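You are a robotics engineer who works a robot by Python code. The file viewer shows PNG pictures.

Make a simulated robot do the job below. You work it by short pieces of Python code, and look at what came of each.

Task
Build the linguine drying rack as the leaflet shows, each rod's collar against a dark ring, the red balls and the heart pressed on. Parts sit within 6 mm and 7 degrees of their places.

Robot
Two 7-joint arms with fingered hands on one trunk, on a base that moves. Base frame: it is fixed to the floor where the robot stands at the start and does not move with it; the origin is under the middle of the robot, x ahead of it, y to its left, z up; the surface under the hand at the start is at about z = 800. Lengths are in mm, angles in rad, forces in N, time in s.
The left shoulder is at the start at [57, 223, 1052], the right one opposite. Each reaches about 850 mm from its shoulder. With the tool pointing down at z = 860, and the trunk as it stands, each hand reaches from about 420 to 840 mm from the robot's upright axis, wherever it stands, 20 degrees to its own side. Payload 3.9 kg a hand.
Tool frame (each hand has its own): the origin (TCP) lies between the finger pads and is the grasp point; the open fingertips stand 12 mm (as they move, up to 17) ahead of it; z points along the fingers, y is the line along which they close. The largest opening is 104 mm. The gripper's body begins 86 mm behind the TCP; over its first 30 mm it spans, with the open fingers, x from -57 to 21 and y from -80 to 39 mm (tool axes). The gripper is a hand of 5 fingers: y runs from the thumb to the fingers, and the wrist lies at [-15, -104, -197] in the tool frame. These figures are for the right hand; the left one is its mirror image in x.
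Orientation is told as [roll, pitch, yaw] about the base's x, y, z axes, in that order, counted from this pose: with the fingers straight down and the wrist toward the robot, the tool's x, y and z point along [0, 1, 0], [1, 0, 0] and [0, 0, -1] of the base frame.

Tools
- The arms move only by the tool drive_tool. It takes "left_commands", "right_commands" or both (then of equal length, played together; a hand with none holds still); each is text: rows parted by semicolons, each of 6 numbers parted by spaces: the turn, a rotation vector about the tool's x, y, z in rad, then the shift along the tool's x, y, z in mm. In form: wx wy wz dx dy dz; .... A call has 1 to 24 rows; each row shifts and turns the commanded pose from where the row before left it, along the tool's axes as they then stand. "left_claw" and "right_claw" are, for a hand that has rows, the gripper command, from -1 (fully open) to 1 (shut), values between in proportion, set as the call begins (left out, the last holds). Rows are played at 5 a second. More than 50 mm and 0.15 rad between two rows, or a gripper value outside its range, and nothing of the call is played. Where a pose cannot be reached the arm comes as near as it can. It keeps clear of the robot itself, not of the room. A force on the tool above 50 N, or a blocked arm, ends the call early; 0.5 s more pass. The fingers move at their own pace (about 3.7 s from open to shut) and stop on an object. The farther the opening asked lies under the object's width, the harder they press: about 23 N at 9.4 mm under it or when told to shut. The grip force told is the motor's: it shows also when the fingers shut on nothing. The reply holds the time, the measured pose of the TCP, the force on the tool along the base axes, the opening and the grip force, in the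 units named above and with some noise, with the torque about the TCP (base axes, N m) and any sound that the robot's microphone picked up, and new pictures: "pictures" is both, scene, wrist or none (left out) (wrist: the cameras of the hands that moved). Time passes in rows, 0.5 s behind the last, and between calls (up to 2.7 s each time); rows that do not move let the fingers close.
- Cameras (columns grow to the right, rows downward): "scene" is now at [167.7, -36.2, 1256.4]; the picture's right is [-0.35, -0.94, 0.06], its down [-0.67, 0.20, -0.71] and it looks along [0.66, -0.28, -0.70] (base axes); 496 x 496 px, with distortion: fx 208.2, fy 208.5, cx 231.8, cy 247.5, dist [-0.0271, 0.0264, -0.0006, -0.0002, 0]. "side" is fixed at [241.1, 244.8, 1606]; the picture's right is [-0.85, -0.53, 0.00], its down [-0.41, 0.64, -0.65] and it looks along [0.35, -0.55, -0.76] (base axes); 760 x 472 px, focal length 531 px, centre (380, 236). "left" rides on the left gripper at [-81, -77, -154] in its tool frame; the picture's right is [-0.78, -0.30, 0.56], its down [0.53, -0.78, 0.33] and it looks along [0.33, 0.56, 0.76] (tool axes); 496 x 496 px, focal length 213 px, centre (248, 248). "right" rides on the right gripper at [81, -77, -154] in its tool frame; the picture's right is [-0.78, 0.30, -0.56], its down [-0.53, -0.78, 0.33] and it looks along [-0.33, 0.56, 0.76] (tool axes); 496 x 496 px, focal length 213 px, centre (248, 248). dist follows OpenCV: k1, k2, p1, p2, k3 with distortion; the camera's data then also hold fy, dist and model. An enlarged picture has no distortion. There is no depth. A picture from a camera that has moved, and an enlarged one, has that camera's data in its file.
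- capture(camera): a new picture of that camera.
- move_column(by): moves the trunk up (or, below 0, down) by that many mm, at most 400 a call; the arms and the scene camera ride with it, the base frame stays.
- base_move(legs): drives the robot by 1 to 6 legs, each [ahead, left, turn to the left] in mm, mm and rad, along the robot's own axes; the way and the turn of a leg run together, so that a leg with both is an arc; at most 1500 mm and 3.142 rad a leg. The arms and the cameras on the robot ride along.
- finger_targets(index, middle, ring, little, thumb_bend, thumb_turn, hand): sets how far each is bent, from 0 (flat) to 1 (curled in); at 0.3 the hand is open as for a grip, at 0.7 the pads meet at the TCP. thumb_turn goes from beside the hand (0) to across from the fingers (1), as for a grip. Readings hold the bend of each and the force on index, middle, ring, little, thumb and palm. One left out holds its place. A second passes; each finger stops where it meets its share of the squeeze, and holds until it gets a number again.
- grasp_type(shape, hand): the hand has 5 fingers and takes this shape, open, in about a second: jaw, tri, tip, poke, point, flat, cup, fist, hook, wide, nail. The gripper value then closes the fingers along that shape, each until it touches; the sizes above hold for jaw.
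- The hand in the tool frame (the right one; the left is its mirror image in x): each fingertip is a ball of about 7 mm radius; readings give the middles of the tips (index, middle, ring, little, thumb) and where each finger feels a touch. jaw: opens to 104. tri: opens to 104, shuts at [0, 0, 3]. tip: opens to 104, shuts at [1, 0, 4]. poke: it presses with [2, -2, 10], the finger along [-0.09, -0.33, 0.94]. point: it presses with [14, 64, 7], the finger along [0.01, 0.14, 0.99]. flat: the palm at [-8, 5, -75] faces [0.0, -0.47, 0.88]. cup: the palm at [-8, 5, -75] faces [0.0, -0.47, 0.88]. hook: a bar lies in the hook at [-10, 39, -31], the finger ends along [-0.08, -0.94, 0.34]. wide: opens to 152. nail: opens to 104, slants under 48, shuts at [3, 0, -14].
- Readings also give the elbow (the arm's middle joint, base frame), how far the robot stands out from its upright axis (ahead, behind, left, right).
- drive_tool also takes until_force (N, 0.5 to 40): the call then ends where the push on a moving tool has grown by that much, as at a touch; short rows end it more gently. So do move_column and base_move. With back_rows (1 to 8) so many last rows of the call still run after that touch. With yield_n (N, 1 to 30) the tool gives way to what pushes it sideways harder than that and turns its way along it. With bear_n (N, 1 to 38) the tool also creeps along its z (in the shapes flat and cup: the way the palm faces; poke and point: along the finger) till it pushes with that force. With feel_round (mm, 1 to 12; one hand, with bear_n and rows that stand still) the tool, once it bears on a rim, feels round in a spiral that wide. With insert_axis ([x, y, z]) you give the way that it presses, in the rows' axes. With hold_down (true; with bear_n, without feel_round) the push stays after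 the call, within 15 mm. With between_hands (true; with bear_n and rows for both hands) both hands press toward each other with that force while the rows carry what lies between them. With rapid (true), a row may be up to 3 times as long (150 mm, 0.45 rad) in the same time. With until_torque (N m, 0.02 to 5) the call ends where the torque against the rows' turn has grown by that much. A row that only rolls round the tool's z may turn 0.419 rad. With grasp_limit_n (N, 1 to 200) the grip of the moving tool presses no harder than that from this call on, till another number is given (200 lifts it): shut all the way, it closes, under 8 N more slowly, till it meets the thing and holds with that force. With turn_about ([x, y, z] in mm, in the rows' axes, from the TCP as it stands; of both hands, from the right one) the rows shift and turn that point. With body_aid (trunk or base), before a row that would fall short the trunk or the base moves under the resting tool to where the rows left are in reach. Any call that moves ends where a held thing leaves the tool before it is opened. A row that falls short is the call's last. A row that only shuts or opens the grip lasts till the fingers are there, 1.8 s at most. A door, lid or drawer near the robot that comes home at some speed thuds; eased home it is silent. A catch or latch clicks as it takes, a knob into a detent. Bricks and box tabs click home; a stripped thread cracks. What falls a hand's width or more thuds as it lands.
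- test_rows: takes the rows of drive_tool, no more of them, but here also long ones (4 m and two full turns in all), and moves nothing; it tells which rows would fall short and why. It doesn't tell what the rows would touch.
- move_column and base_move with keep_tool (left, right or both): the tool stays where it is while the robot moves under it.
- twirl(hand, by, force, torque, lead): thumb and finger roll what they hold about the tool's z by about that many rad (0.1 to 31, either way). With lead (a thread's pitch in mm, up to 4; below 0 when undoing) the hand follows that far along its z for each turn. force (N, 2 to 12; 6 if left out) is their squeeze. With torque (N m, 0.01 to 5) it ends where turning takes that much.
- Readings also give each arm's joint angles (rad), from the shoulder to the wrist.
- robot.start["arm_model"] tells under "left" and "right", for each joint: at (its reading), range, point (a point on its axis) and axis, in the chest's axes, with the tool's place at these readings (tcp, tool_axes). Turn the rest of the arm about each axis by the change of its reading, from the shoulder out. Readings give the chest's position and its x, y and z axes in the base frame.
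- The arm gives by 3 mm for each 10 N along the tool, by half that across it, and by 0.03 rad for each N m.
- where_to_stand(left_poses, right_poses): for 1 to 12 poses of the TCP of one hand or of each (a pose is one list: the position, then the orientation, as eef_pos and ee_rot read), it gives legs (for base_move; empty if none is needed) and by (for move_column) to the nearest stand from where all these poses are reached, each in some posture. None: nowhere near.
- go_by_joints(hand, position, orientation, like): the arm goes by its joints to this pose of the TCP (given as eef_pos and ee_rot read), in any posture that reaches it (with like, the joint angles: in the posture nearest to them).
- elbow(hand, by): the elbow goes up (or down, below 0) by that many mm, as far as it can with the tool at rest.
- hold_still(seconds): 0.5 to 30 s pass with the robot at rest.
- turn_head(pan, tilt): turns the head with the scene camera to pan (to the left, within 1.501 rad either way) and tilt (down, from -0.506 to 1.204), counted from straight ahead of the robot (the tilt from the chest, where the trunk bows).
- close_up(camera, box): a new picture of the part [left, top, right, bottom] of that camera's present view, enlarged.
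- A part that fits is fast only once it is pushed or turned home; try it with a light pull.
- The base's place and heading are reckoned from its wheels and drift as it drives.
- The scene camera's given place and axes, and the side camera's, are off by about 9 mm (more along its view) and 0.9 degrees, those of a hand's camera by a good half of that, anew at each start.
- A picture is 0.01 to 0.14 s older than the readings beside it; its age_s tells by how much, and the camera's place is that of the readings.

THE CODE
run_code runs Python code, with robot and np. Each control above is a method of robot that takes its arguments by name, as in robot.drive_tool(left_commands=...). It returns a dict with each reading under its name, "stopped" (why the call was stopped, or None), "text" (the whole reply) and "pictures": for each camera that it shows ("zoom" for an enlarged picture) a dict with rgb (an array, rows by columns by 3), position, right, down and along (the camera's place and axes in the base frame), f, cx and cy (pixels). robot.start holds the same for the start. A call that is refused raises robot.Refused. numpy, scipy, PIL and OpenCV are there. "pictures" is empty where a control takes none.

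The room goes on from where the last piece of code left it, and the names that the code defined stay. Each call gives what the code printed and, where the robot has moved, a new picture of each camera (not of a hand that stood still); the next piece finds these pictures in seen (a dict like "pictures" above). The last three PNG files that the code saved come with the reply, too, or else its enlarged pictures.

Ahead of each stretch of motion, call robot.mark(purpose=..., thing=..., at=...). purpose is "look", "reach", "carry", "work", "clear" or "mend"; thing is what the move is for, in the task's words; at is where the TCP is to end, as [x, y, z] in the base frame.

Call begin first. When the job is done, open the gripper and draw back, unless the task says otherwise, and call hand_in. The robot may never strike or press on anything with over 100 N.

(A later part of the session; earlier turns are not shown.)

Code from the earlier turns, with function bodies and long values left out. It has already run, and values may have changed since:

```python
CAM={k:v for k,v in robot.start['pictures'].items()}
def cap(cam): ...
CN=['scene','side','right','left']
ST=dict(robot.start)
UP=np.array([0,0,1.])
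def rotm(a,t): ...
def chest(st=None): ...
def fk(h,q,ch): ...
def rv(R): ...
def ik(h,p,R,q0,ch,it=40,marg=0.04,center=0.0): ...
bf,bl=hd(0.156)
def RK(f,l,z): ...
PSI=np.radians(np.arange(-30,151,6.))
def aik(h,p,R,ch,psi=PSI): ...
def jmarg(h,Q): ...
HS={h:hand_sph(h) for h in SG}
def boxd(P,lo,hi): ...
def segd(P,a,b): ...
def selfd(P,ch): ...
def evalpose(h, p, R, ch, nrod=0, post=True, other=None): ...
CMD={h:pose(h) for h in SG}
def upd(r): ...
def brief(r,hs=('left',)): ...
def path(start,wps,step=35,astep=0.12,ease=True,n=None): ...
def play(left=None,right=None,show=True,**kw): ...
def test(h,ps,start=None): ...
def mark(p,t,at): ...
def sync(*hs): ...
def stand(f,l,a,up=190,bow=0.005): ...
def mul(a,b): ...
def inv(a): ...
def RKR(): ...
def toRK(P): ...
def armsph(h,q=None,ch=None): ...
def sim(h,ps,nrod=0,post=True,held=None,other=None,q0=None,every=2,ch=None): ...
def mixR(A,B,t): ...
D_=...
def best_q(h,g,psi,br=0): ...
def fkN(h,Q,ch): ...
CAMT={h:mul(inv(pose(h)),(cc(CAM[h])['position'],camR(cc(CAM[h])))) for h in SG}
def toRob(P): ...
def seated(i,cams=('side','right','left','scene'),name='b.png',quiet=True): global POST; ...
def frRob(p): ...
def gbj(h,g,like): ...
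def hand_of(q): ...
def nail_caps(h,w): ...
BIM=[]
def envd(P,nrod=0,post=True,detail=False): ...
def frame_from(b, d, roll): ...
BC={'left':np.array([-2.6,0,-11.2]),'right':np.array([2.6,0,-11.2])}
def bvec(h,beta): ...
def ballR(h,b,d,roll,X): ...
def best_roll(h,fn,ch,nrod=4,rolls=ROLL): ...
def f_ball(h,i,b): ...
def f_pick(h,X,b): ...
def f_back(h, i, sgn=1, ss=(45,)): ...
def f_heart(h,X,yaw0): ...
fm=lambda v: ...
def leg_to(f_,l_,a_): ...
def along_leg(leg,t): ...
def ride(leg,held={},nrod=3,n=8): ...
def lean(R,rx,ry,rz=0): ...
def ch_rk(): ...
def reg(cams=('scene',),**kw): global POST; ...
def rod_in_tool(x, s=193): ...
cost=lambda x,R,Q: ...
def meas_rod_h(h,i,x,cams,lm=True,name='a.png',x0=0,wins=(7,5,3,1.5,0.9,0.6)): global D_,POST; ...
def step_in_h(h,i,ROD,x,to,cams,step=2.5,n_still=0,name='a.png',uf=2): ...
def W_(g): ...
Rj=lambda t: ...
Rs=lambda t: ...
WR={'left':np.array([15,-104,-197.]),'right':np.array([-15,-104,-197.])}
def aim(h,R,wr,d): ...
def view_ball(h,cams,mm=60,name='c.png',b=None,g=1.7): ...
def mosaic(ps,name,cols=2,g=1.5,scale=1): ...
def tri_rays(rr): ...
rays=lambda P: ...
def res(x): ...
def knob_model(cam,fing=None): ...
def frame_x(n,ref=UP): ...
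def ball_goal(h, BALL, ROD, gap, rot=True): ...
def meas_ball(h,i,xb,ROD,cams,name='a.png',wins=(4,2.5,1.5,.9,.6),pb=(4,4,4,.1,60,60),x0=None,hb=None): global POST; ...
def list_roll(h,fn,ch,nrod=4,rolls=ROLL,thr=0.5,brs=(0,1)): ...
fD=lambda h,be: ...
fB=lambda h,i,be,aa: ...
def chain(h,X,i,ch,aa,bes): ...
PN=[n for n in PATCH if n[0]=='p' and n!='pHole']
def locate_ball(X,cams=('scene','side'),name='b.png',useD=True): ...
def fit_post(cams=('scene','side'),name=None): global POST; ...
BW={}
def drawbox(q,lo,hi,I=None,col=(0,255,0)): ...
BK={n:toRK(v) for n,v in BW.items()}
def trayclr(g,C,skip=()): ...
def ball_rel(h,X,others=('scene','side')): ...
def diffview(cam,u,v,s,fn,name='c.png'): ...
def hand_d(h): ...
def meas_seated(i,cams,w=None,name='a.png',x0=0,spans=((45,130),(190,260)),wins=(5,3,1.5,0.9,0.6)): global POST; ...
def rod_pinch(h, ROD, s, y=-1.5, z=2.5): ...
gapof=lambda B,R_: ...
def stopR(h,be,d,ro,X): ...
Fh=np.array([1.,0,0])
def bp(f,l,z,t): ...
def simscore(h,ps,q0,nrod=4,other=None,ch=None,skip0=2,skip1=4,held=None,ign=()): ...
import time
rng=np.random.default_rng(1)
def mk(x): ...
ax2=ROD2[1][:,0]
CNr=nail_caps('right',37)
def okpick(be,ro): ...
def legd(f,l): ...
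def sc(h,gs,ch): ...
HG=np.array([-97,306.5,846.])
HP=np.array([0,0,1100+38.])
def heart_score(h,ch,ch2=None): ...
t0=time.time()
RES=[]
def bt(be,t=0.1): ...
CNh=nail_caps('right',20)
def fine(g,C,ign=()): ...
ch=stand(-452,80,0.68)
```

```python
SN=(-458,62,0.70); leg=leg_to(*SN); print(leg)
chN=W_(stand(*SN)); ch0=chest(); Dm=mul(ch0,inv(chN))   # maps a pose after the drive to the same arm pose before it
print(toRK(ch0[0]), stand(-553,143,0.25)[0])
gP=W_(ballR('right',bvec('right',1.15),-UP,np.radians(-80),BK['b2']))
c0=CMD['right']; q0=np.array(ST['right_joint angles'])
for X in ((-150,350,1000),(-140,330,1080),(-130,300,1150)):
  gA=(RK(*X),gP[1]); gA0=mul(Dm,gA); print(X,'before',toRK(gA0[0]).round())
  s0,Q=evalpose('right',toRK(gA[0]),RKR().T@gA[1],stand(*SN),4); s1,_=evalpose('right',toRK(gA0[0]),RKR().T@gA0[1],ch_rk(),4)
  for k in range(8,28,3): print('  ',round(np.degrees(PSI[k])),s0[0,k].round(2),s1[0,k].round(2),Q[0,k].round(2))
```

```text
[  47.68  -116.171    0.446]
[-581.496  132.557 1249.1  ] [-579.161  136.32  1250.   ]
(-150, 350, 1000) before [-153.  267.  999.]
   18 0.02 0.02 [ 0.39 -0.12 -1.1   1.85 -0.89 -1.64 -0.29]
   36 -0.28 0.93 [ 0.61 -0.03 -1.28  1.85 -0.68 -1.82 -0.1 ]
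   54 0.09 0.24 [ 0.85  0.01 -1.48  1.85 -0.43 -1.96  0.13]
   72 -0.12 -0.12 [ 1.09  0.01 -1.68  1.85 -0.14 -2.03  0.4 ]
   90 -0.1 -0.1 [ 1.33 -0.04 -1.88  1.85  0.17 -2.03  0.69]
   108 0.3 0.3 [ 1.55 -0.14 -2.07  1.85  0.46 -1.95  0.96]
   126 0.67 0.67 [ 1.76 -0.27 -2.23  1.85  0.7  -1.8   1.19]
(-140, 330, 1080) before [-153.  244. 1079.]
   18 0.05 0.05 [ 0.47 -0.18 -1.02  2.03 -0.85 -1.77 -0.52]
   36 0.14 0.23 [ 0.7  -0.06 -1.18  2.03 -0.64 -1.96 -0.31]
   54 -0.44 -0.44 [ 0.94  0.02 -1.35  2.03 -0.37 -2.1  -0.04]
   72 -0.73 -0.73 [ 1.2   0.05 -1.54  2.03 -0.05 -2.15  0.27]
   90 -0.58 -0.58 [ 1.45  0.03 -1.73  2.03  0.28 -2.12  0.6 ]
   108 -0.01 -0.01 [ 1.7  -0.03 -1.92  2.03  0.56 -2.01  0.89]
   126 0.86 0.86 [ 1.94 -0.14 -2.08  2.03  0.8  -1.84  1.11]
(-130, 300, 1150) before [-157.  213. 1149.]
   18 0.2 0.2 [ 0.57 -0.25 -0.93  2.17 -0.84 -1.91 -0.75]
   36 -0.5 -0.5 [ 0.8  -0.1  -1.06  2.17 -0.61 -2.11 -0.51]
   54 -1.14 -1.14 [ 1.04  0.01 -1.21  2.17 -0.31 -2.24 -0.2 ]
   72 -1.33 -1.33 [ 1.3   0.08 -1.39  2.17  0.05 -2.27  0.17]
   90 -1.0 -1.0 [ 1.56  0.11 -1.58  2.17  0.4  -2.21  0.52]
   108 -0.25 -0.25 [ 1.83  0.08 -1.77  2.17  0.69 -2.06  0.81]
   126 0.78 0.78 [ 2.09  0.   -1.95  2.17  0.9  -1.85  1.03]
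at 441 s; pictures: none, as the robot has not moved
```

```python
def clr2(h,Q,ch,other=None,held=None,ign=(),selfchk=True):
    H=HS[h] if held is None else np.r_[HS[h],held]; rad=np.r_[[55,52,58,45,40,40],H[:,3]]
    x,R,P=fkN(h,Q,ch); S,E,W=P[:,1:2],P[:,3:4],P[:,5:6]
    A=np.concatenate([S+np.array([.35,.7,1])[:,None]*(E-S),E+np.array([.25,.5,.75])[:,None]*(W-E),x[:,None]+np.einsum('nij,kj->nki',R,H[:,:3])],1)
    D={k:v-rad for k,v in envd(toRK(A),4,True,True).items() if k not in ign}
    if other is not None: D['other']=(np.linalg.norm(A[:,:,None]-other[:,:3],axis=-1)-other[:,3]).min(2)-rad
    if selfchk: D['self']=(selfd(A,ch)-rad)[:,1:]+10
    k=min(D,key=lambda k:D[k].min()); return D[k].min(),k,x
def lin(qa,qb,n=16): return np.array(qa)+np.linspace(0,1,n)[:,None]*(np.array(qb)-qa)
def stray(x):
    d=x[-1]-x[0]; t=np.clip((x-x[0])@d/(d@d+1e-9),0,1); return np.linalg.norm(x-x[0]-t[:,None]*d,axis=1).max(), min(x[0,2],x[-1,2])-x[:,2].min()
def plen(x): return np.linalg.norm(np.diff(x,axis=0),axis=1).sum()
def ch_at(t):
    p,R=along_leg(leg,t); c=ch0; Rb=rotm(UP,ST['robot x, y, heading'][2])
    return frRob(p+R@toRob(c[0])),R@c[1]
CHS=[ch_at(t) for t in (0.25,0.5,0.75,1)]; chN=CHS[-1]
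gR=(RK(-45,-225,1075),c0[1]); prR=path(c0,[(c0[0]-ax2*35,c0[1]),gR],step=22); qR=sim('right',prR,nrod=4,every=3)
gH=(gP[0]+UP*45+RKR()@np.array([-12,0,0]),gP[1])
qH=aik('right',gH[0],gH[1],chN,np.radians([100]))[0][0,0]; print('hover',qH.round(2),jmarg('right',qH),clr2('right',qH[None],chN,ign=('tray','table'))[:2])
def cost(qT,v=False):
    a=clr2('right',lin(qR,qT),ch0); b=min(clr2('right',qT[None],c)[0] for c in CHS); c=clr2('right',lin(qT,qH)[:-1],chN,ign=('tray','table'))
    sa,sb=stray(a[2]),stray(c[2]); m=jmarg('right',qT)
    if v: print(a[:2],b,c[:2],sa,sb,m,plen(a[2]),plen(c[2]),toRK(a[2][-1]),toRK(c[2][0]))
    return (plen(a[2])+plen(c[2]))/300+0.5*(np.abs(qT-qR).max()+np.abs(qH-qT).max())+0.15*(np.abs(qT-qR).sum()+np.abs(qH-qT).sum())+0.1*(max(0,50-a[0])+max(0,65-b)+max(0,45-c[0]))+0.05*(max(0,sa[0]-170)+max(0,sb[0]-170)+max(0,sa[1]-30)+max(0,sb[1]-5))+20*max(0,0.25-m)
def opt(cost,x,sg,T=12):
    t0=time.time(); b=cost(x)
    while time.time()-t0<T:
        xn=x+sg*rng.normal(size=len(x))*rng.choice([1,0.4,0.15])*(rng.random(len(x))<0.6); c=cost(xn)
        if c<b: x,b=xn,c
    return x,b
for x0 in ([1.45,0.15,-1.8,1.6,0.3,-1.0,0.6],[1.2,0.8,-1.0,1.8,1.4,-1.0,0]):
    qT,b=opt(cost,np.array(x0),0.3); print(qT.round(2),b); cost(qT,True); RES.append(qT)
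```

```text
0 [  -4. -152. 1003.] [-0.02  0.82  0.29  1.37  2.21 -0.97 -0.4 ] m0.65  [(-9, 'rod2', 6), (29, 'rod4', 11), (99, 'self', 0)]
3 [ -17. -207. 1022.] [-0.05  0.85  0.43  1.29  2.22 -1.12 -0.4 ] m0.65  [(32, 'rod2', 6), (50, 'rod4', 6), (99, 'self', 0)]
6 [ -42. -224. 1069.] [-0.15  0.88  0.6   1.41  2.2  -1.16 -0.27] m0.66  [(62, 'rod4', 6), (72, 'rod2', 8), (99, 'self', 0)]
7 [ -45. -225. 1075.] [-0.16  0.88  0.62  1.43  2.18 -1.17 -0.25] m0.68  [(64, 'rod4', 6), (76, 'rod2', 8), (99, 'self', 0)]
hover [ 1.19 -0.16 -2.14  1.33  0.14 -1.64  0.87] 0.24283637639334416 (np.float64(43.08342170637137), 'heart')
[ 1.62  0.29 -2.01  1.97  0.18 -0.92  0.59] 12.687871909238872
(np.float64(-17.186765022356088), 'post') 89.50901533347738 (np.float64(44.19395265653992), 'heart') (np.float64(79.65302124239861), np.float64(28.270837819087546)) (np.float64(22.353874509119546), np.float64(0.0)) 0.5461041491856247 599.4078204129577 154.52607821279267 [-112.335  326.709 1006.73 ] [-140.041  418.184 1006.73 ]
[ 1.75  0.71 -0.    0.61  1.39 -1.75 -0.3 ] 7.722107546840957
(np.float64(51.34012500833347), 'rod4') 72.53353600851588 (np.float64(49.543480797739804), 'post') (np.float64(81.18709301653712), np.float64(0.0)) (np.float64(106.40852533155315), np.float64(0.0)) 0.25606977230429906 440.7692957714062 741.4461094027683 [  65.118 -133.076 1445.324] [ 218.488   80.028 1445.324]
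at 441 s; pictures: none, as the robot has not moved
```

```python
qT0=np.array([1.62,0.29,-1.9,1.85,0.4,-1.1,0.55]); gT=fk('right',qT0,ch0)[:2]; print(toRK(gT[0]),(RKR().T@gT[1]).round(2),np.linalg.norm(rv(gT[1]@c0[1].T)))
def mkR(x):
    g=(RK(x[9],x[10],x[11]),gT[1])
    def b2(f,l,z,t,a): return RK(f,l,z),rotm(RKR()[:,0],-a)@mixR(c0[1],g[1],t)
    return [(c0[0]-ax2*35,c0[1]),b2(-25,-215,1090,0.08,0.05),b2(x[0],-130,x[1],0.3,x[2]),b2(x[3],30,x[4],0.55,x[5]),b2(x[6],200,x[7],0.8,x[8]),g]
x=np.array([-60,1170,.15,-90,1185,.2,-110,1150,.15,-110,320,1070.])
prR=path(c0,mkR(x),step=40,astep=0.12); print(len(prR)); qT=sim('right',prR,nrod=4,other=np.array([[0,0,-999,1.]]),every=2)
print([clr2('right',qT[None],c)[:2] for c in CHS]); c=clr2('right',lin(qT,qH),chN,ign=('tray','table')); print(c[:2],stray(c[2]),toRK(c[2][::3]).round())
```

```text
[ -52.7    298.088 1026.731] [[-0.62  0.15  0.77]
 [ 0.09  0.99 -0.12]
 [-0.78 -0.01 -0.63]] 2.1236890772215755
23
0 [  -4. -160. 1003.] [-0.02  0.82  0.3   1.35  2.22 -1.   -0.42] m0.64  [(-10, 'rod2', 6), (34, 'rod4', 11), (99, 'self', 0)]
2 [ -17. -208. 1052.] [-0.07  0.93  0.44  1.36  2.21 -1.1  -0.39] m0.65  [(38, 'rod4', 6), (47, 'rod2', 7), (99, 'self', 0)]
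4 [ -32. -209. 1111.] [-0.14  1.03  0.58  1.51  2.13 -1.12 -0.33] m0.74  [(58, 'rod4', 7), (93, 'rod2', 8), (99, 'self', 0)]
6 [ -47. -173. 1151.] [-0.17  1.1   0.64  1.73  2.   -1.09 -0.26] m0.79  [(69, 'rod4', 8), (99, 'self', 0), (122, 'rod2', 8)]
8 [ -62. -125. 1171.] [-0.17  1.19  0.63  1.92  1.87 -1.03 -0.19] m0.59  [(89, 'rod4', 8), (99, 'self', 0), (115, 'post', 6)]
10 [ -75.  -65. 1180.] [-0.14  1.37  0.5   2.11  1.73 -0.89 -0.07] m0.41  [(87, 'post', 7), (99, 'self', 0), (106, 'rod4', 8)]
12 [ -86.    6. 1185.] [-0.17  1.85  0.32  2.25  1.58 -0.5   0.2 ] m0.27  [(84, 'post', 8), (99, 'self', 0), (120, 'rod3', 10)]
14 [ -97.   79. 1181.] [-0.4   2.22  0.53  2.31  1.11 -0.45  0.75] m0.20  [(99, 'self', 0), (107, 'post', 8), (125, 'rod4', 7)]
16 [-107.  155. 1164.] [-0.63  2.5   0.79  2.3   0.88 -0.65  0.98] m0.07  [(99, 'self', 0), (119, 'rod4', 7), (155, 'post', 10)]
18 [-111.  228. 1138.] [-1.11  2.53  1.25  2.24  0.8  -1.01  0.69] m0.04 FAIL [(99, 'self', 0), (117, 'rod4', 10), (158, 'rod2', 10)]
20 [-111.  292. 1094.] [-1.11  2.53  1.12  2.24  0.61 -0.87  0.67] m0.04 FAIL [(99, 'self', 0), (103, 'rod4', 10), (141, 'rod2', 10)]
22 [-110.  320. 1070.] [-1.11  2.53  1.07  2.24  0.52 -0.81  0.66] m0.04 FAIL [(97, 'rod4', 10), (99, 'self', 0), (132, 'rod2', 10)]
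[(np.float64(103.07318865946378), 'rod4'), (np.float64(117.17150531588601), 'rod4'), (np.float64(127.257419405223), 'rod4'), (np.float64(142.3085065616437), 'rod4')]
(np.float64(-53.13381145490751), 'post') (np.float64(599.0090896161155), np.float64(156.7881729340246)) [[ -81.  326. 1111.]
 [ 222.   39. 1122.]
 [ 208. -166.  930.]
 [  62.  -28.  730.]
 [ -65.  214.  723.]
 [-109.  399.  863.]]
at 441 s; pictures: none, as the robot has not moved
```

```python
for nrow in (7,8,9):
    qR=np.array(ST['right_joint angles'])
    for g in prR[:nrow+1]: qR,e=ik('right',g[0],g[1],qR,ch0,center=0.15)
    qT,b=opt(cost,np.array([1.7,0.3,-1.8,1.8,0.5,-1.1,0.5]),0.3,T=8); print(nrow,qR.round(2),qT.round(2),b); cost(qT,True); RES.append(qT)
    print('   ride first',[clr2('right',qR[None],c)[:2] for c in CHS]); c=clr2('right',lin(qR,qH),chN,ign=('tray','table')); print('   direct',c[:2],stray(c[2]))
```

```text
7 [-0.18  1.14  0.64  1.83  1.94 -1.07 -0.22] [ 1.72  0.46 -0.99  2.26  1.28 -1.64  0.24] 6.025775873515884
(np.float64(50.04686112487936), 'post') 76.4560681527268 (np.float64(44.843992687205755), 'heart') (np.float64(49.945376083175105), np.float64(7.183213684139673)) (np.float64(37.80001495106312), np.float64(0.0)) 0.25358080258955606 419.2855580057033 418.03104606293493 [-211.075  208.052 1257.333] [-177.894  268.529 1257.333]
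   ride first [(np.float64(69.63479071636571), 'rod4'), (np.float64(72.60979958461596), 'post'), (np.float64(67.7647465738904), 'post'), (np.float64(95.39183121619831), 'post')]
   direct (np.float64(-56.292075146449065), 'rod2') (np.float64(156.17029651537158), np.float64(88.79970923404824))
8 [-0.17  1.19  0.63  1.92  1.87 -1.03 -0.19] [ 1.69  0.46 -1.03  2.26  1.21 -1.72  0.6 ] 5.8597912527746905
(np.float64(50.33048355172533), 'post') 90.6005132492833 (np.float64(43.94029041159058), 'heart') (np.float64(44.2214863606191), np.float64(14.739861873627433)) (np.float64(33.03985823701081), np.float64(0.0)) 0.2557825773036231 377.49477555054756 395.63108146979977 [-202.038  201.046 1235.808] [-166.718  266.111 1235.808]
   ride first [(np.float64(78.55236767718245), 'rod4'), (np.float64(60.08308375463102), 'post'), (np.float64(58.99224292896352), 'post'), (np.float64(85.43003072896614), 'post')]
   direct (np.float64(-50.73686175878479), 'rod2') (np.float64(152.5920124625188), np.float64(86.26681378787077))
9 [-0.16  1.25  0.58  2.02  1.8  -0.98 -0.14] [ 1.83  0.42 -1.28  2.24  1.1  -1.57  0.53] 5.676389678443306
(np.float64(50.237117654120546), 'post') 84.39530623265023 (np.float64(45.2236234737401), 'heart') (np.float64(41.85644748660674), np.float64(18.487736902519146)) (np.float64(35.87074206473335), np.float64(0.0)) 0.2711175627670701 375.3493262098101 377.4971300582606 [-193.483  235.045 1224.223] [-173.676  300.472 1224.223]
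   ride first [(np.float64(70.32460320011985), 'post'), (np.float64(51.29462789398537), 'post'), (np.float64(54.69635032371116), 'post'), (np.float64(79.74614037674282), 'post')]
   direct (np.float64(-52.68543352827926), 'rod3') (np.float64(150.90574688539814), np.float64(85.33299973689088))
at 441 s; pictures: none, as the robot has not moved
```

```python
qT=RES[-1]; cl0=CMD['left']
qLw=np.array([1.1,0.62,-2.0,1.55,-2.0,-0.6,-0.8]); gLw=fk('left',qLw,ch0)[:2]; print(toRK(gLw[0]),toRK(fk('left',qLw,chN)[0]),np.linalg.norm(rv(gLw[1]@cl0[1].T)))
prR2=[c0]*4+path(c0,[(c0[0]-ax2*35,c0[1]),prR[3],prR[6],prR[9]],step=32,astep=0.12); print(len(prR2))
pl=path(cl0,[(cl0[0]+ax2*30,cl0[1]),gLw],n=len(prR2)); qLw=sim('left',pl,nrod=4,every=3); qR=sim('right',prR2,nrod=4,every=2)
print(clr2('right',lin(qR,qT),ch0,other=armsph('left',qLw,ch0))[:2]); print([clr2('left',qLw[None],c)[:2] for c in CHS])
OLN=armsph('left',qLw,chN); print(clr2('right',lin(qT,qH),chN,other=OLN,ign=('tray','table','heart','rod3','rod1','rod2','rod4','post'),selfchk=False)[:2])
test('left',pl); test('right',prR2)
```

```text
[-131.381  231.204  941.888] [-115.998  323.812  941.888] 0.9664060111465663
16
0 [   6.  158. 1004.] [ 1.37  0.24 -2.07  1.12 -2.   -0.56 -1.33] m0.50  [(-4, 'rod2', 10), (45, 'rod4', 6), (93, 'heart', 21)]
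3 [-14. 198. 998.] [ 1.36  0.34 -2.09  1.2  -2.03 -0.6  -1.2 ] m0.48  [(30, 'rod2', 6), (59, 'rod4', 6), (88, 'heart', 19)]
6 [-38. 210. 988.] [ 1.32  0.41 -2.08  1.29 -2.01 -0.61 -1.07] m0.49  [(50, 'rod2', 6), (62, 'heart', 19), (79, 'rod4', 6)]
9 [-66. 218. 974.] [ 1.27  0.48 -2.06  1.38 -1.99 -0.61 -0.96] m0.50  [(33, 'heart', 17), (61, 'tray', 17), (76, 'rod2', 6)]
12 [-101.  226.  957.] [ 1.19  0.55 -2.05  1.48 -1.96 -0.61 -0.87] m0.51  [(8, 'heart', 17), (36, 'tray', 17), (71, 'table', 17)]
15 [-131.  231.  942.] [ 1.12  0.61 -2.04  1.55 -1.96 -0.62 -0.82] m0.53  [(21, 'heart', 16), (31, 'tray', 17), (53, 'table', 17)]
0 [  -4. -141. 1003.] [-0.02  0.81  0.27  1.4   2.2  -0.94 -0.39] m0.67  [(-10, 'rod2', 6), (24, 'rod4', 11), (99, 'self', 0)]
2 [  -4. -141. 1003.] [-0.01  0.79  0.3   1.4   2.16 -0.96 -0.37] m0.70  [(-10, 'rod2', 6), (24, 'rod4', 11), (99, 'self', 0)]
4 [  -4. -156. 1003.] [-0.    0.78  0.33  1.36  2.15 -1.02 -0.38] m0.71  [(-10, 'rod2', 6), (32, 'rod4', 11), (99, 'self', 0)]
6 [ -13. -202. 1033.] [-0.02  0.86  0.44  1.32  2.15 -1.13 -0.38] m0.71  [(32, 'rod2', 7), (39, 'rod4', 6), (99, 'self', 0)]
8 [ -25. -215. 1091.] [-0.07  0.96  0.55  1.44  2.11 -1.16 -0.32] m0.76  [(52, 'rod4', 6), (79, 'rod2', 8), (99, 'self', 0)]
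10 [ -40. -189. 1137.] [-0.11  1.04  0.62  1.64  2.01 -1.15 -0.26] m0.86  [(64, 'rod4', 8), (99, 'self', 0), (110, 'rod2', 8)]
12 [ -55. -151. 1163.] [-0.12  1.11  0.63  1.83  1.9  -1.12 -0.22] m0.69  [(78, 'rod4', 8), (99, 'self', 0), (132, 'post', 6)]
14 [ -66. -106. 1175.] [-0.1   1.19  0.57  1.99  1.79 -1.05 -0.15] m0.52  [(96, 'rod4', 8), (99, 'self', 0), (105, 'post', 6)]
15 [ -68.  -97. 1176.] [-0.09  1.22  0.55  2.02  1.77 -1.03 -0.13] m0.50  [(98, 'rod4', 8), (99, 'self', 0), (100, 'post', 6)]
(np.float64(52.502384153835685), 'post')
[(np.float64(14.609100491034926), 'heart'), (np.float64(10.01506326173374), 'heart'), (np.float64(8.93584156064259), 'heart'), (np.float64(10.547724066443362), 'heart')]
(np.float64(-42.14104587222202), 'other')
every row is in reach
every row is in reach
at 441 s; pictures: scene, side
```

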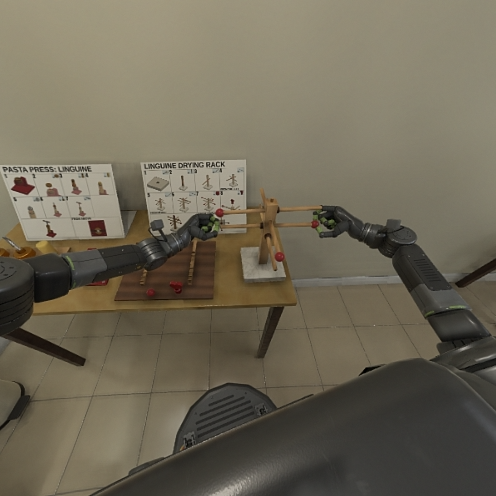

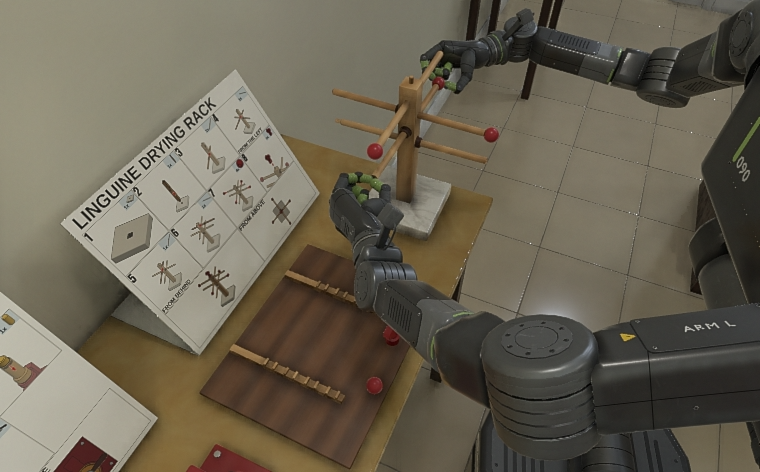

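```python
gLw=(RK(-200,480,1020),rotm(UP,0.5)@mixR(cl0[1],gLw[1],0.5))
pl=path(cl0,[(cl0[0]+ax2*35,cl0[1]),gLw],n=len(prR2)); qLw=sim('left',pl,nrod=4,every=3)
print(clr2('right',lin(qR,qT),ch0,other=armsph('left',qLw,ch0))[:2]); print([clr2('left',qLw[None],c)[:2] for c in CHS])
OLN=armsph('left',qLw,chN); print(toRK(OLN[[2,6,21,22],:3]).round()); print(clr2('right',lin(qT,qH),chN,other=OLN,ign=('tray','table','heart','rod3','rod1','rod2','rod4','post'),selfchk=False)[:2])
print(max(np.linalg.norm(a[0]-b[0]) for a,b in zip(pl[:-1],pl[1:])))
```

```text
0 [   6.  161. 1004.] [ 1.37  0.24 -2.07  1.11 -2.01 -0.57 -1.32] m0.49  [(-2, 'rod2', 10), (45, 'rod4', 6), (94, 'heart', 21)]
3 [  -5.  246. 1005.] [ 1.39  0.41 -2.11  1.18 -2.07 -0.65 -1.23] m0.46  [(79, 'rod2', 6), (87, 'rod4', 6), (99, 'self', 0)]
6 [ -39.  324. 1007.] [ 1.36  0.66 -2.05  1.37 -2.03 -0.63 -1.27] m0.51  [(99, 'self', 0), (111, 'heart', 9), (114, 'tray', 17)]
9 [ -90.  393. 1011.] [ 1.28  0.93 -1.98  1.6  -1.94 -0.59 -1.33] m0.58  [(99, 'self', 0), (110, 'tray', 17), (111, 'valve', 17)]
12 [-154.  449. 1016.] [ 1.2   1.19 -1.94  1.81 -1.87 -0.59 -1.37] m0.63  [(99, 'self', 0), (117, 'tray', 13), (132, 'valve', 13)]
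15 [-200.  480. 1020.] [ 1.13  1.35 -1.91  1.91 -1.88 -0.61 -1.34] m0.60  [(99, 'self', 0), (138, 'tray', 13), (154, 'table', 13)]
(np.float64(52.502384153835685), 'post')
[(np.float64(151.88568856232047), 'tray'), (np.float64(168.71335673931634), 'tray'), (np.float64(184.18529852122805), 'table'), (np.float64(199.75725897253238), 'table')]
[[-739.  528. 1205.]
 [-276.  528. 1023.]
 [-507.  539. 1009.]
 [-461.  568. 1102.]]
(np.float64(111.45120915870544), 'other')
28.545778080843295
at 441 s; pictures: none, as the robot has not moved
```

```python
gLw=(RK(-188,455,1020),gLw[1]); pl=path(cl0,[(cl0[0]+ax2*35,cl0[1]),gLw],n=len(prR2))
mark('clear','red ball',prR2[-1][0])
r=play(left=pl,right=prR2,right_claw=0.28)
qR=np.array(ST['right_joint angles']); print(clr2('right',lin(qR,qT),chest(),other=armsph('left'))[:2])
seated(1,cams=('side','scene','right'))
```

```text
t 445.3 stopped: None {"left joints allow a turn about the tool's z of": [2.618, -0.349], "right joints allow a turn about the tool's z of": [3.665, -2.793]}
  left pos [ 355.6  -27.8 1019.9] rpy [-1.718  0.293  0.657] err [ 0.3  1.6 -0.1] [ 0.    -0.005 -0.002] F [0.2, 0.6, 0.0] T [-0.01, 0.01, 0.02] w 0.0 gf 3.4 ff [0.1, 0.0, 0.0, 0.1, 0.1, 0.1]
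    q [1.286, 1.269, -2.098, 1.941, -1.7, -0.656, -1.497] elbow [-65.6, 142.7, 1208.8] chest [13.7, -407.9, 1248.9]
  right pos [ 559.9 -557.1 1176.4] rpy [ 0.21  -0.469  0.849] err [ 1.1 -0.9  0.4] [-0.002  0.004 -0.   ] F [-1.1, -0.1, 0.5] T [-0.01, -0.01, -0.01] w 35.8 gf 0.0 ff [0.0, 0.1, 0.0, 0.0, 0.1, 0.0]
    q [-0.34, 1.319, 0.7, 2.012, 1.871, -0.904, -0.178] elbow [258.6, -894.1, 1180.6] chest [13.7, -407.9, 1248.9]
(np.float64(47.51980158914366), 'post')
rod 2 gap [-0.38  0.02 -0.75] slope [ 0.016 -0.031] post [ -0.439  -0.731 829.358] [-0.001  0.005  0.003]
at 445 s; pictures: scene, right, left, side, b.png
```

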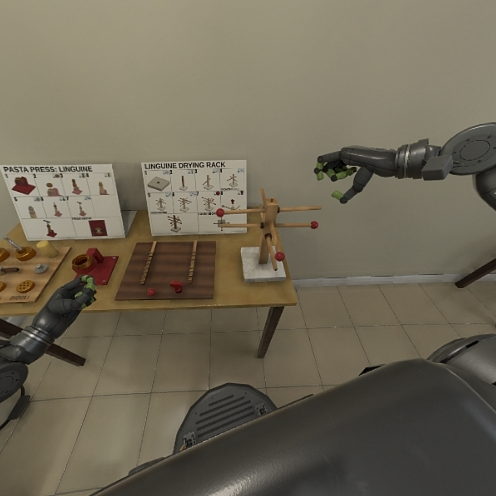

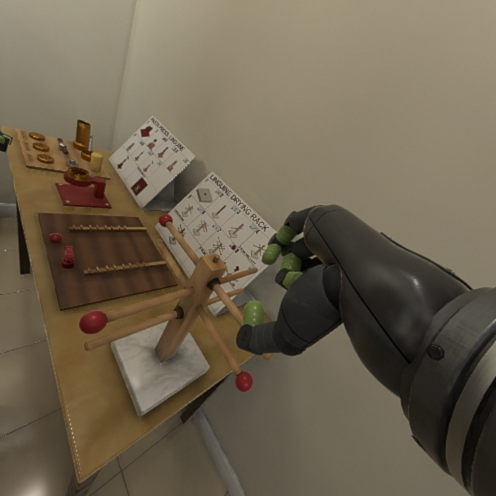

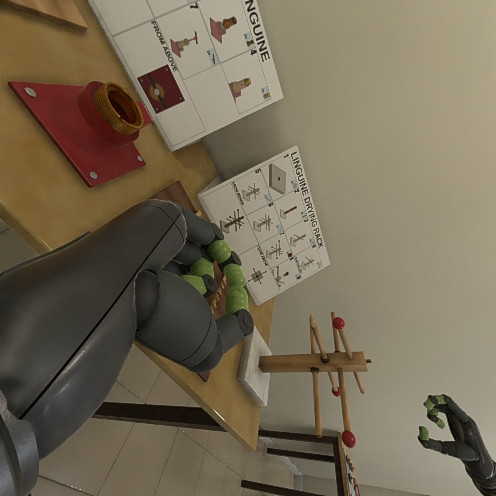

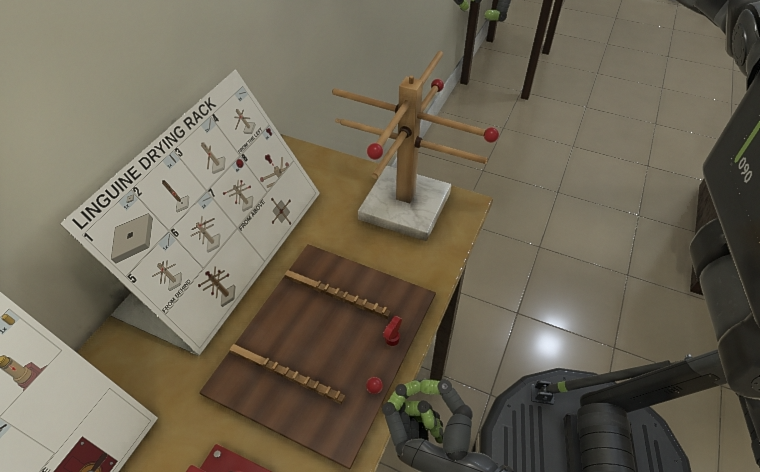

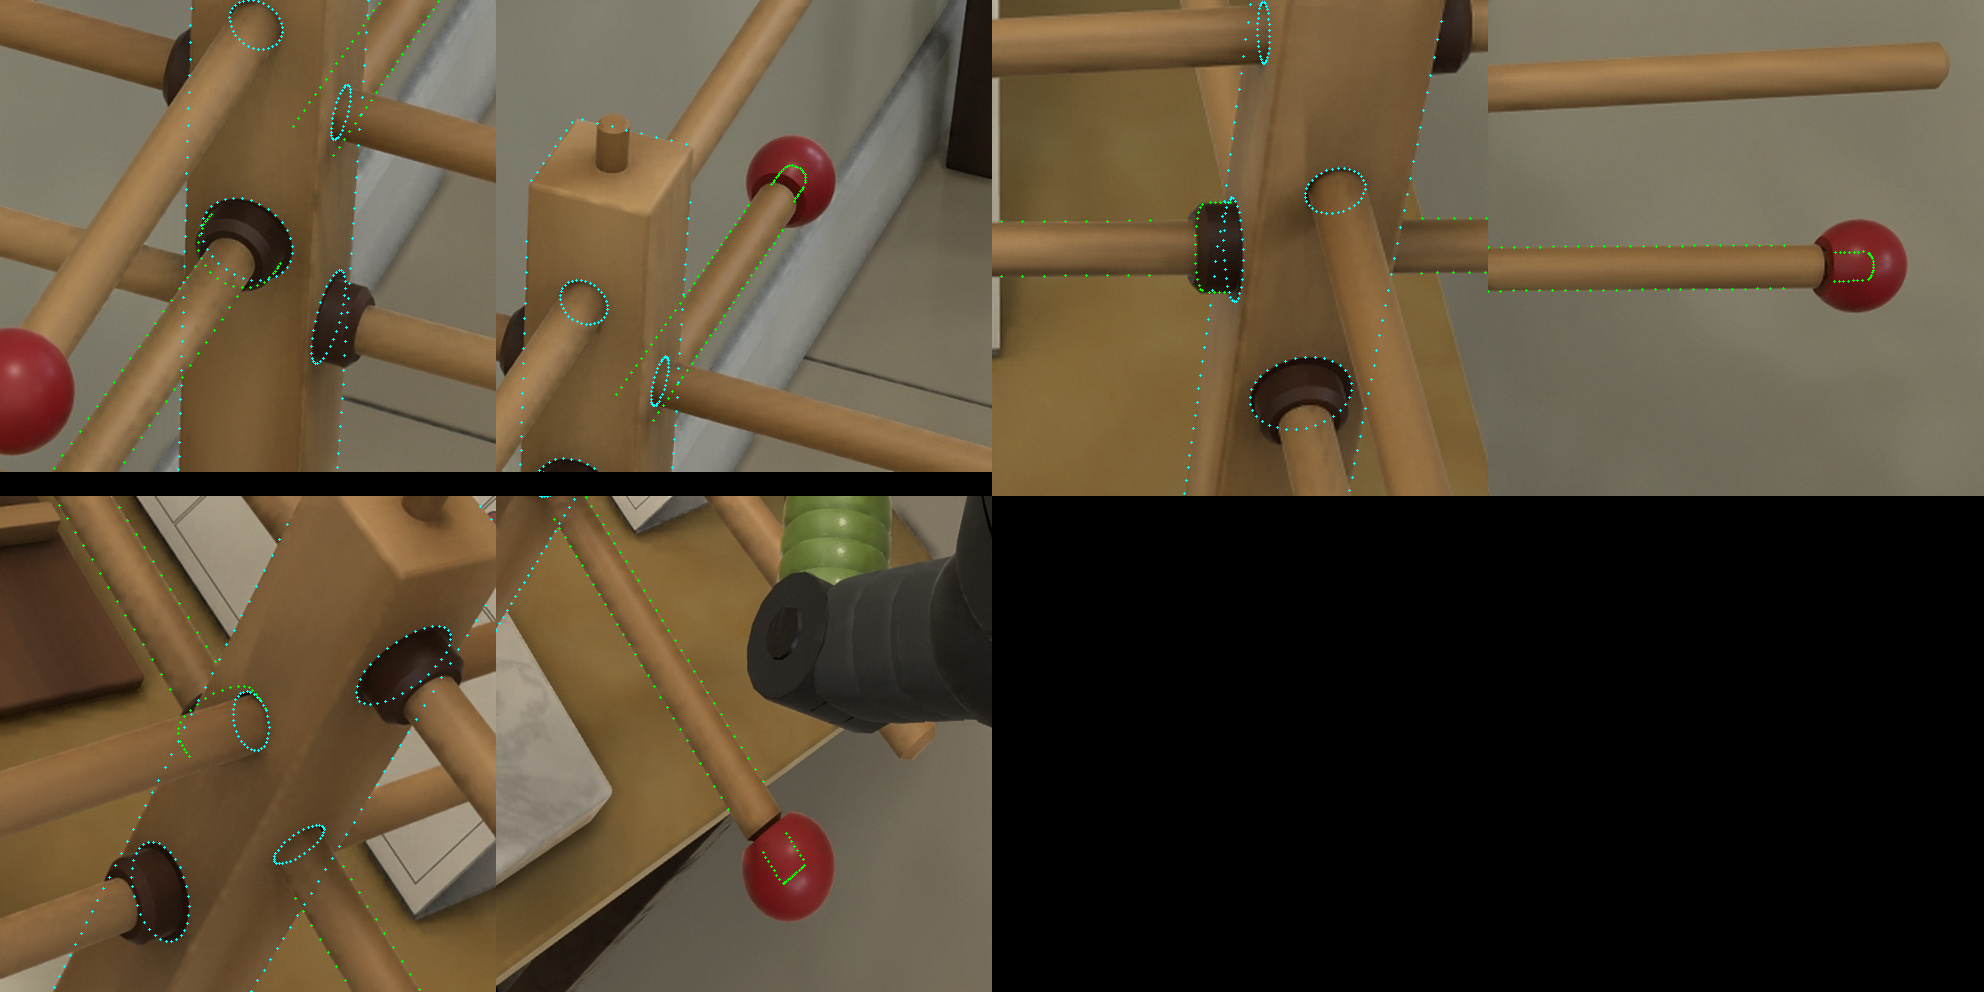

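```python
ch0=chest(); leg=leg_to(*SN); CHS=[ch_at(t) for t in (0.25,0.5,0.75,1)]; chN=CHS[-1]
HO=nail_caps('right',37)[[4,9,14,64,69,74]]
print(clr2('right',lin(qR,qT,30),ch0,held=HO)[:2])
def cost(qT,v=False):
    a=clr2('right',lin(qR,qT,24),ch0,held=HO); b=min(clr2('right',qT[None],c)[0] for c in CHS); c=clr2('right',lin(qT,qH)[:-1],chN,ign=('tray','table','heart'),held=HO)
    sa,sb=stray(a[2]),stray(c[2]); m=jmarg('right',qT)
    if v: print(a[:2],b,c[:2],sa,sb,m,plen(a[2]),plen(c[2]),toRK(a[2][-1]),toRK(c[2][0]))
    return (plen(a[2])+plen(c[2]))/300+0.5*(np.abs(qT-qR).max()+np.abs(qH-qT).max())+0.15*(np.abs(qT-qR).sum()+np.abs(qH-qT).sum())+0.1*(max(0,55-a[0])+max(0,65-b)+max(0,55-c[0]))+0.05*(max(0,sa[0]-170)+max(0,sb[0]-170)+max(0,sa[1]-30)+max(0,sb[1]-5))+20*max(0,0.25-m)
qT,b=opt(cost,qT,0.15,T=8); print(qT.round(2)); cost(qT,True)
print([round(legd(*toRK(frRob(along_leg(leg,t)[0]))[:2])) for t in np.linspace(0,1,6)],leg)
```

```text
(np.float64(46.32560815676047), 'post')
[ 1.81  0.63 -1.25  2.26  1.26 -1.64  0.43]
(np.float64(55.04768443814754), 'post') 104.78488587320584 (np.float64(55.01687968921247), 'rod4') (np.float64(40.07308148311387), np.float64(24.483049382957233)) (np.float64(36.191416118702456), np.float64(0.0)) 0.25244220642455506 302.3590929647648 383.9776139819051 [-166.956  151.78  1212.695] [-113.807  236.813 1212.695]
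[448, 425, 403, 379, 355, 331] [  47.68  -116.171    0.446]
at 445 s; pictures: none, as the robot has not moved
```

```python
gT=fk('right',qT,ch0)[:2]
mark('reach','red ball',gP[0])
r=gbj('right',gT,qT)
if not r['stopped']:
    ride(leg,nrod=4,n=4)
```

```text
t 450.8 stopped: None {}
  right pos [ 423.6 -325.8 1213.6] rpy [-0.576  0.09   1.369] err [ 0.6 -0.1  0.9] [-0.     0.     0.002] F [0.1, -0.2, -0.4] T [-0.01, 0.01, -0.01] w 35.8 gf 0.0 ff [0.1, 0.0, 0.0, 0.1, 0.0, 0.0]
    q [1.794, 0.623, -1.22, 2.276, 1.264, -1.662, 0.428] elbow [457.4, -649.0, 1317.6] chest [16.0, -405.7, 1249.1]
0.00 [-553.  143.] [('left', 131, 'tray'), ('right', 196, 'rod4'), ('head', 438, 'rod3'), ('shoulders', 314, 'rod3')]
0.25 [-533.  119.] [('left', 141, 'tray'), ('right', 186, 'rod4'), ('head', 422, 'rod3'), ('shoulders', 282, 'rod3')]
0.50 [-510.   97.] [('left', 154, 'tray'), ('right', 180, 'rod4'), ('head', 407, 'rod3'), ('shoulders', 251, 'rod3')]
0.75 [-485.   78.] [('left', 170, 'tray'), ('right', 165, 'post'), ('head', 393, 'rod3'), ('shoulders', 221, 'rod3')]
1.00 [-458.   62.] [('left', 185, 'table'), ('right', 153, 'post'), ('head', 379, 'rod3'), ('shoulders', 194, 'rod3')]
at 451 s; pictures: scene, right, side
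```

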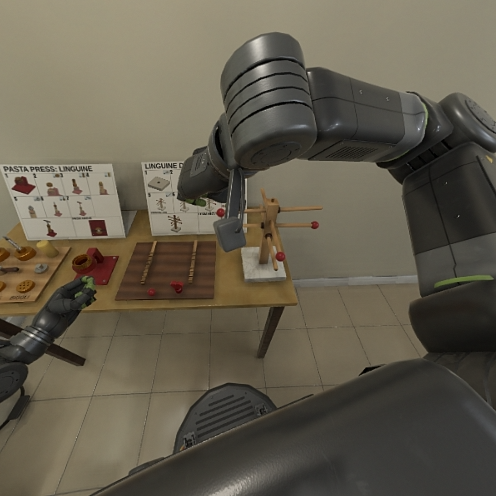

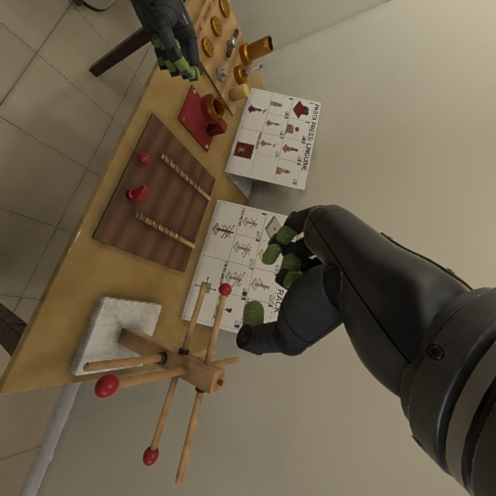

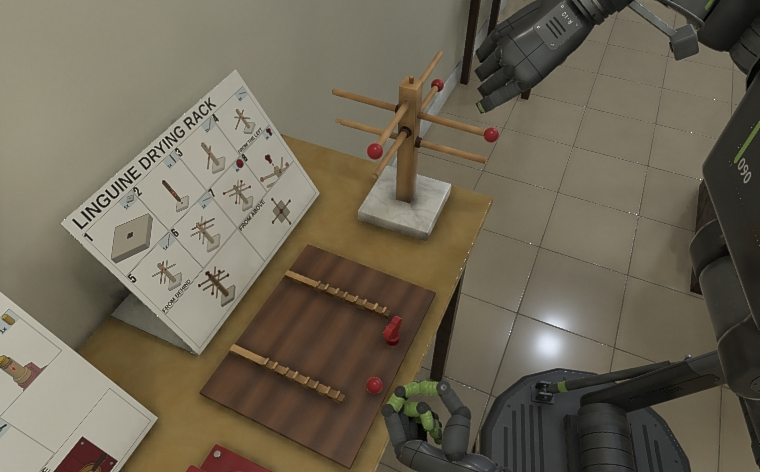

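```python
leg=leg_to(*SN)
r=upd(robot.base_move(legs=[[float(v) for v in leg]])); sync('left','right'); brief(r,('left','right'))
for c_ in CN: cap(c_)
print(PN, ST['head pan, tilt'])
```

```text
t 452.6 stopped: None {}
  left pos [ 276.1    4.7 1018.1] rpy [-1.723  0.295  1.101] err [0. 0. 0.] [0. 0. 0.] F [-0.9, 0.9, 0.0] T [0.04, 0.02, -0.01] w 0.0 gf 3.4 ff [0.1, 0.1, 0.1, 0.1, 0.0, 0.0]
    q [1.286, 1.269, -2.098, 1.941, -1.7, -0.656, -1.497] elbow [-173.6, -25.4, 1208.4] chest [129.3, -483.7, 1249.8]
  right pos [ 462.8 -235.3 1213.9] rpy [-0.578  0.091  1.815] err [0. 0. 0.] [0. 0. 0.] F [0.4, 0.5, 0.0] T [0.0, -0.04, 0.02] w 35.8 gf 0.1 ff [0.0, 0.2, 0.0, 0.0, 0.0, 0.0]
    q [1.794, 0.623, -1.22, 2.274, 1.264, -1.662, 0.428] elbow [632.9, -514.7, 1317.2] chest [129.3, -483.7, 1249.8]
['pA', 'pB', 'pC', 'pD', 'pE', 'pF', 'pG', 'pH'] [-0.3, 0.829]
at 453 s; pictures: scene, right, left, side
```

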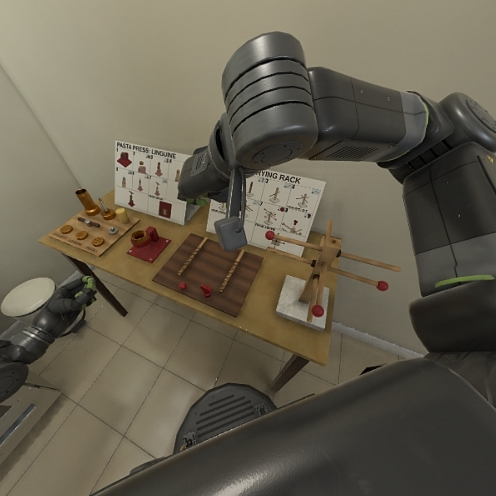

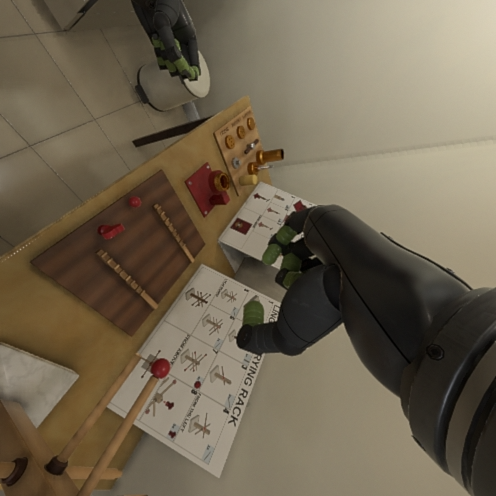

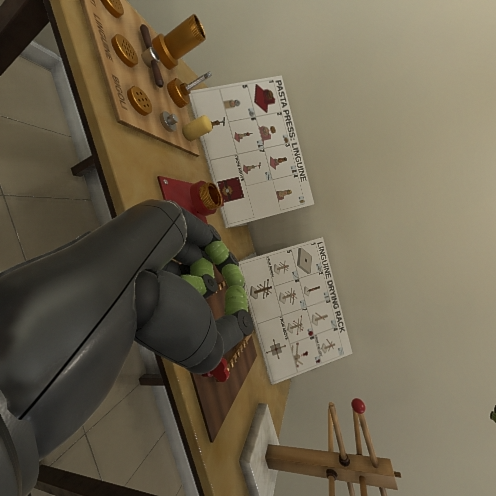

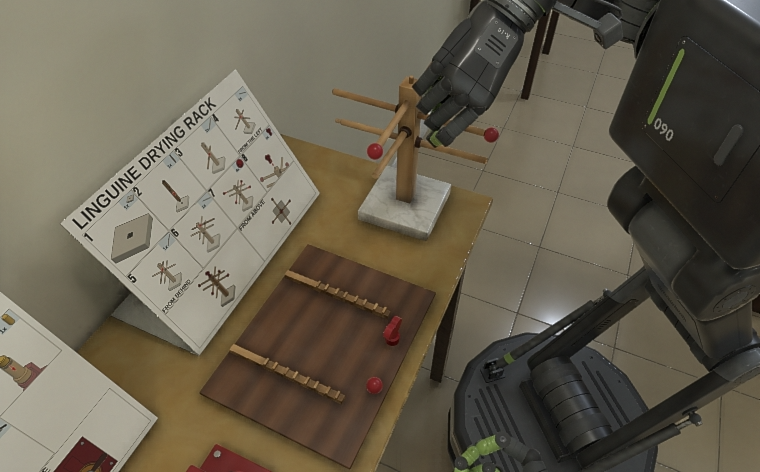

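```python
reg(names=PN,search=35)
for c_ in CN: cap(c_)
D_['scene']=np.zeros(6); fit_post(name='a.png')
print({k:np.round(v,1).tolist() for k,v in D_.items()})
BIM.clear(); X,e=locate_ball(RK(*BK['b2'])); print(toRK(X),e); BW['b2']=X
print('robot',toRK(np.r_[ST['robot x, y, heading'][:2],0]),ST['robot x, y, heading'][2]-np.arctan2(bf[1],bf[0]))
```

```text
shift [ 4.89  -2.094 -1.664] [('scene', 'pA', 0.4), ('scene', 'pC', 0.3), ('scene', 'pE', 0.5), ('scene', 'pF', 0.2), ('scene', 'pH', 0.5)]
post [-0.24  0.29  0.17 -1.32 -0.54  3.31] sd [0.39 0.5  0.37 1.35 1.03 3.56]
{'scene': [1.8, -0.0, 0.2, 0.1, -2.0, 0.2], 'side': [-0.4, 1.7, -0.2, 1.5, 0.5, 0.6]}
post [ -0.313  -0.483 829.37 ]
{'right': [5.6, -0.9, -1.2, -1.4, -0.3, -1.0], 'scene': [1.8, -0.0, 0.2, 0.1, -2.0, 0.2], 'side': [-0.4, 1.7, -0.2, 1.5, 0.5, 0.6], 'left': [1.4, 0.6, 1.7, 6.6, -5.4, -8.0]}
[-105.986  399.179  818.76 ] [0.17, 0.17]
robot [-463.643   60.174    0.   ] 0.7023649242139046
at 453 s; pictures: a.png, b.png
```

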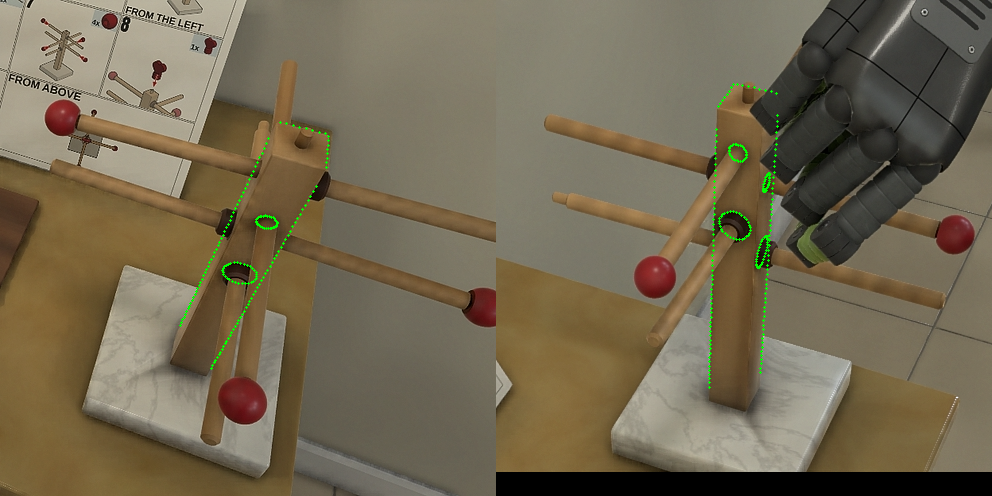

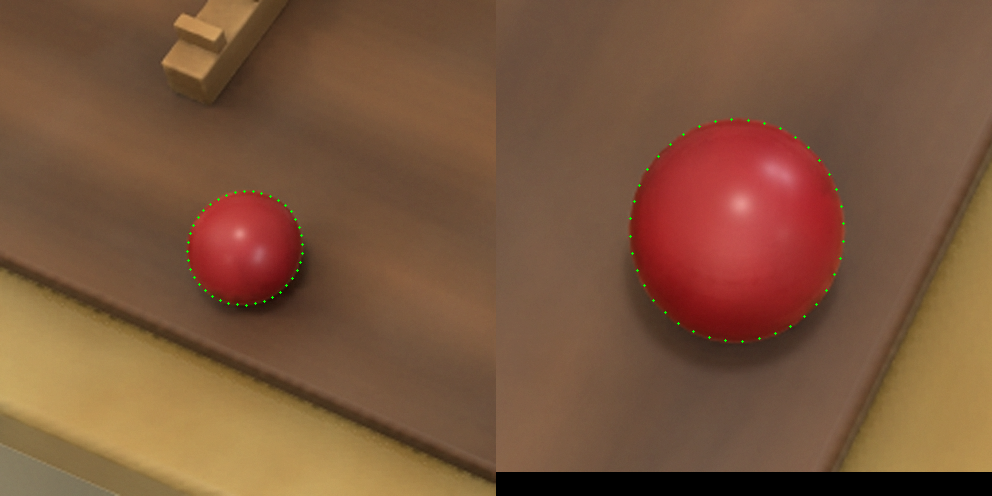

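```python
BC['right']=np.array([2.5,-0.5,-11.5]); BE=1.15
q1=np.array(ST['right_joint angles']); ch=chest()
for ro in (-80,-74):
  gP=W_(ballR('right',bvec('right',BE),-UP,np.radians(ro),BK['b2'])); gH=(gP[0]+UP*38+RKR()@np.array([-12,2,0]),gP[1])
  for psi in (85,95,105):
    qH=best_q('right',gH,psi); Qs=lin(q1,qH,30); x,R,P=fkN('right',Qs,ch)
    tc=[trayclr((toRK(p),RKR().T@R_),CNr)[0] for p,R_ in zip(x,R)]
    print(ro,psi,qH.round(2),'m%.2f'%jmarg('right',qH),'m%.2f'%jmarg('right',best_q('right',gP,psi)),clr2('right',Qs,ch,other=armsph('left'),ign=('tray','table','heart'),held=HO)[:2],min(tc),stray(x))
  print(trayclr((toRK(gP[0]),RKR().T@gP[1]),CNr,skip=('b2',)))
```

```text
-80 85 [ 1.04 -0.08 -1.94  1.3  -0.09 -1.61  0.72] m0.32 m0.31 (np.float64(26.627598843815704), 'post') (27, 'heart') (np.float64(59.69416697025363), np.float64(0.0))
-80 95 [ 1.13 -0.12 -2.07  1.3   0.05 -1.61  0.83] m0.28 m0.27 (np.float64(44.848132548525655), 'post') (26, 'heart') (np.float64(46.71163035995698), np.float64(0.0))
-80 105 [ 1.22 -0.18 -2.2   1.3   0.19 -1.6   0.94] m0.23 m0.22 (np.float64(63.38209175263344), 'rod4') (26, 'heart') (np.float64(32.84674389792767), np.float64(0.0))
[(4, 'tray'), (12, 'table'), (23, 'heart'), (26, 'cr1')]
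-74 85 [ 1.04 -0.14 -1.94  1.21 -0.03 -1.67  0.75] m0.26 m0.25 (np.float64(35.65614425650082), 'post') (30, 'b2') (np.float64(57.6601161118705), np.float64(0.0))
-74 95 [ 1.12 -0.18 -2.07  1.21  0.12 -1.66  0.85] m0.22 m0.21 (np.float64(52.013533712344724), 'post') (30, 'b2') (np.float64(44.01567058830489), np.float64(0.0))
-74 105 [ 1.21 -0.23 -2.2   1.21  0.27 -1.64  0.95] m0.17 m0.16 (np.float64(68.46477356817522), 'rod4') (28, 'heart') (np.float64(30.002975995779227), np.float64(0.0))
[(4, 'tray'), (12, 'table'), (23, 'cr1'), (28, 'heart')]
at 453 s; pictures: none, as the robot has not moved
```

```python
gP=W_(ballR('right',bvec('right',BE),-UP,np.radians(-78),BK['b2'])); gH=(gP[0]+UP*38+RKR()@np.array([-12,2,0]),gP[1]); qH=best_q('right',gH,103)
mark('reach','red ball',gP[0])
r=gbj('right',gH,qH)
y=ball_rel('right',BW['b2'],others=('scene','side'))
H=hand_of(CAM['right']); print('hand-camera ball minus fixed (RK)',((H[0]+H[1]@y)-BW['b2'])@RKR())
```

```text
t 455.5 stopped: stopped (right hand): the arm was blocked (forearm on something outside); the commanded pose is now the measured one {'the right forearm leant on something, up to 36 N': '', 'stops so far': 1, 'stopped (right hand)': 'the arm was blocked (forearm on something outside); the commanded pose is now the measured one'}
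  right pos [ 521.6  -82.1 1008.4] rpy [-0.768  0.05   1.484] err [ 71.7  -8.  154.4] [-0.022  0.384 -0.04 ] F [-0.2, 0.6, -0.6] T [0.0, 0.0, 0.01] w 35.8 gf 0.1 ff [0.0, 0.0, 0.1, 0.0, 0.0, 0.0]
    q [1.292, 0.244, -1.499, 1.703, 0.375, -1.604, 0.494] elbow [575.6, -406.2, 1160.2] chest [129.9, -483.6, 1250.1]
ball in tool: by size [186.1  11.4  81.6] 81 by height [185.2  10.6  79.5] by fixed cameras [179.5   9.1  85.2]
hand-camera ball minus fixed (RK) [-6.493  3.897 -2.134]
at 455 s; pictures: scene, right, side, b.png
```

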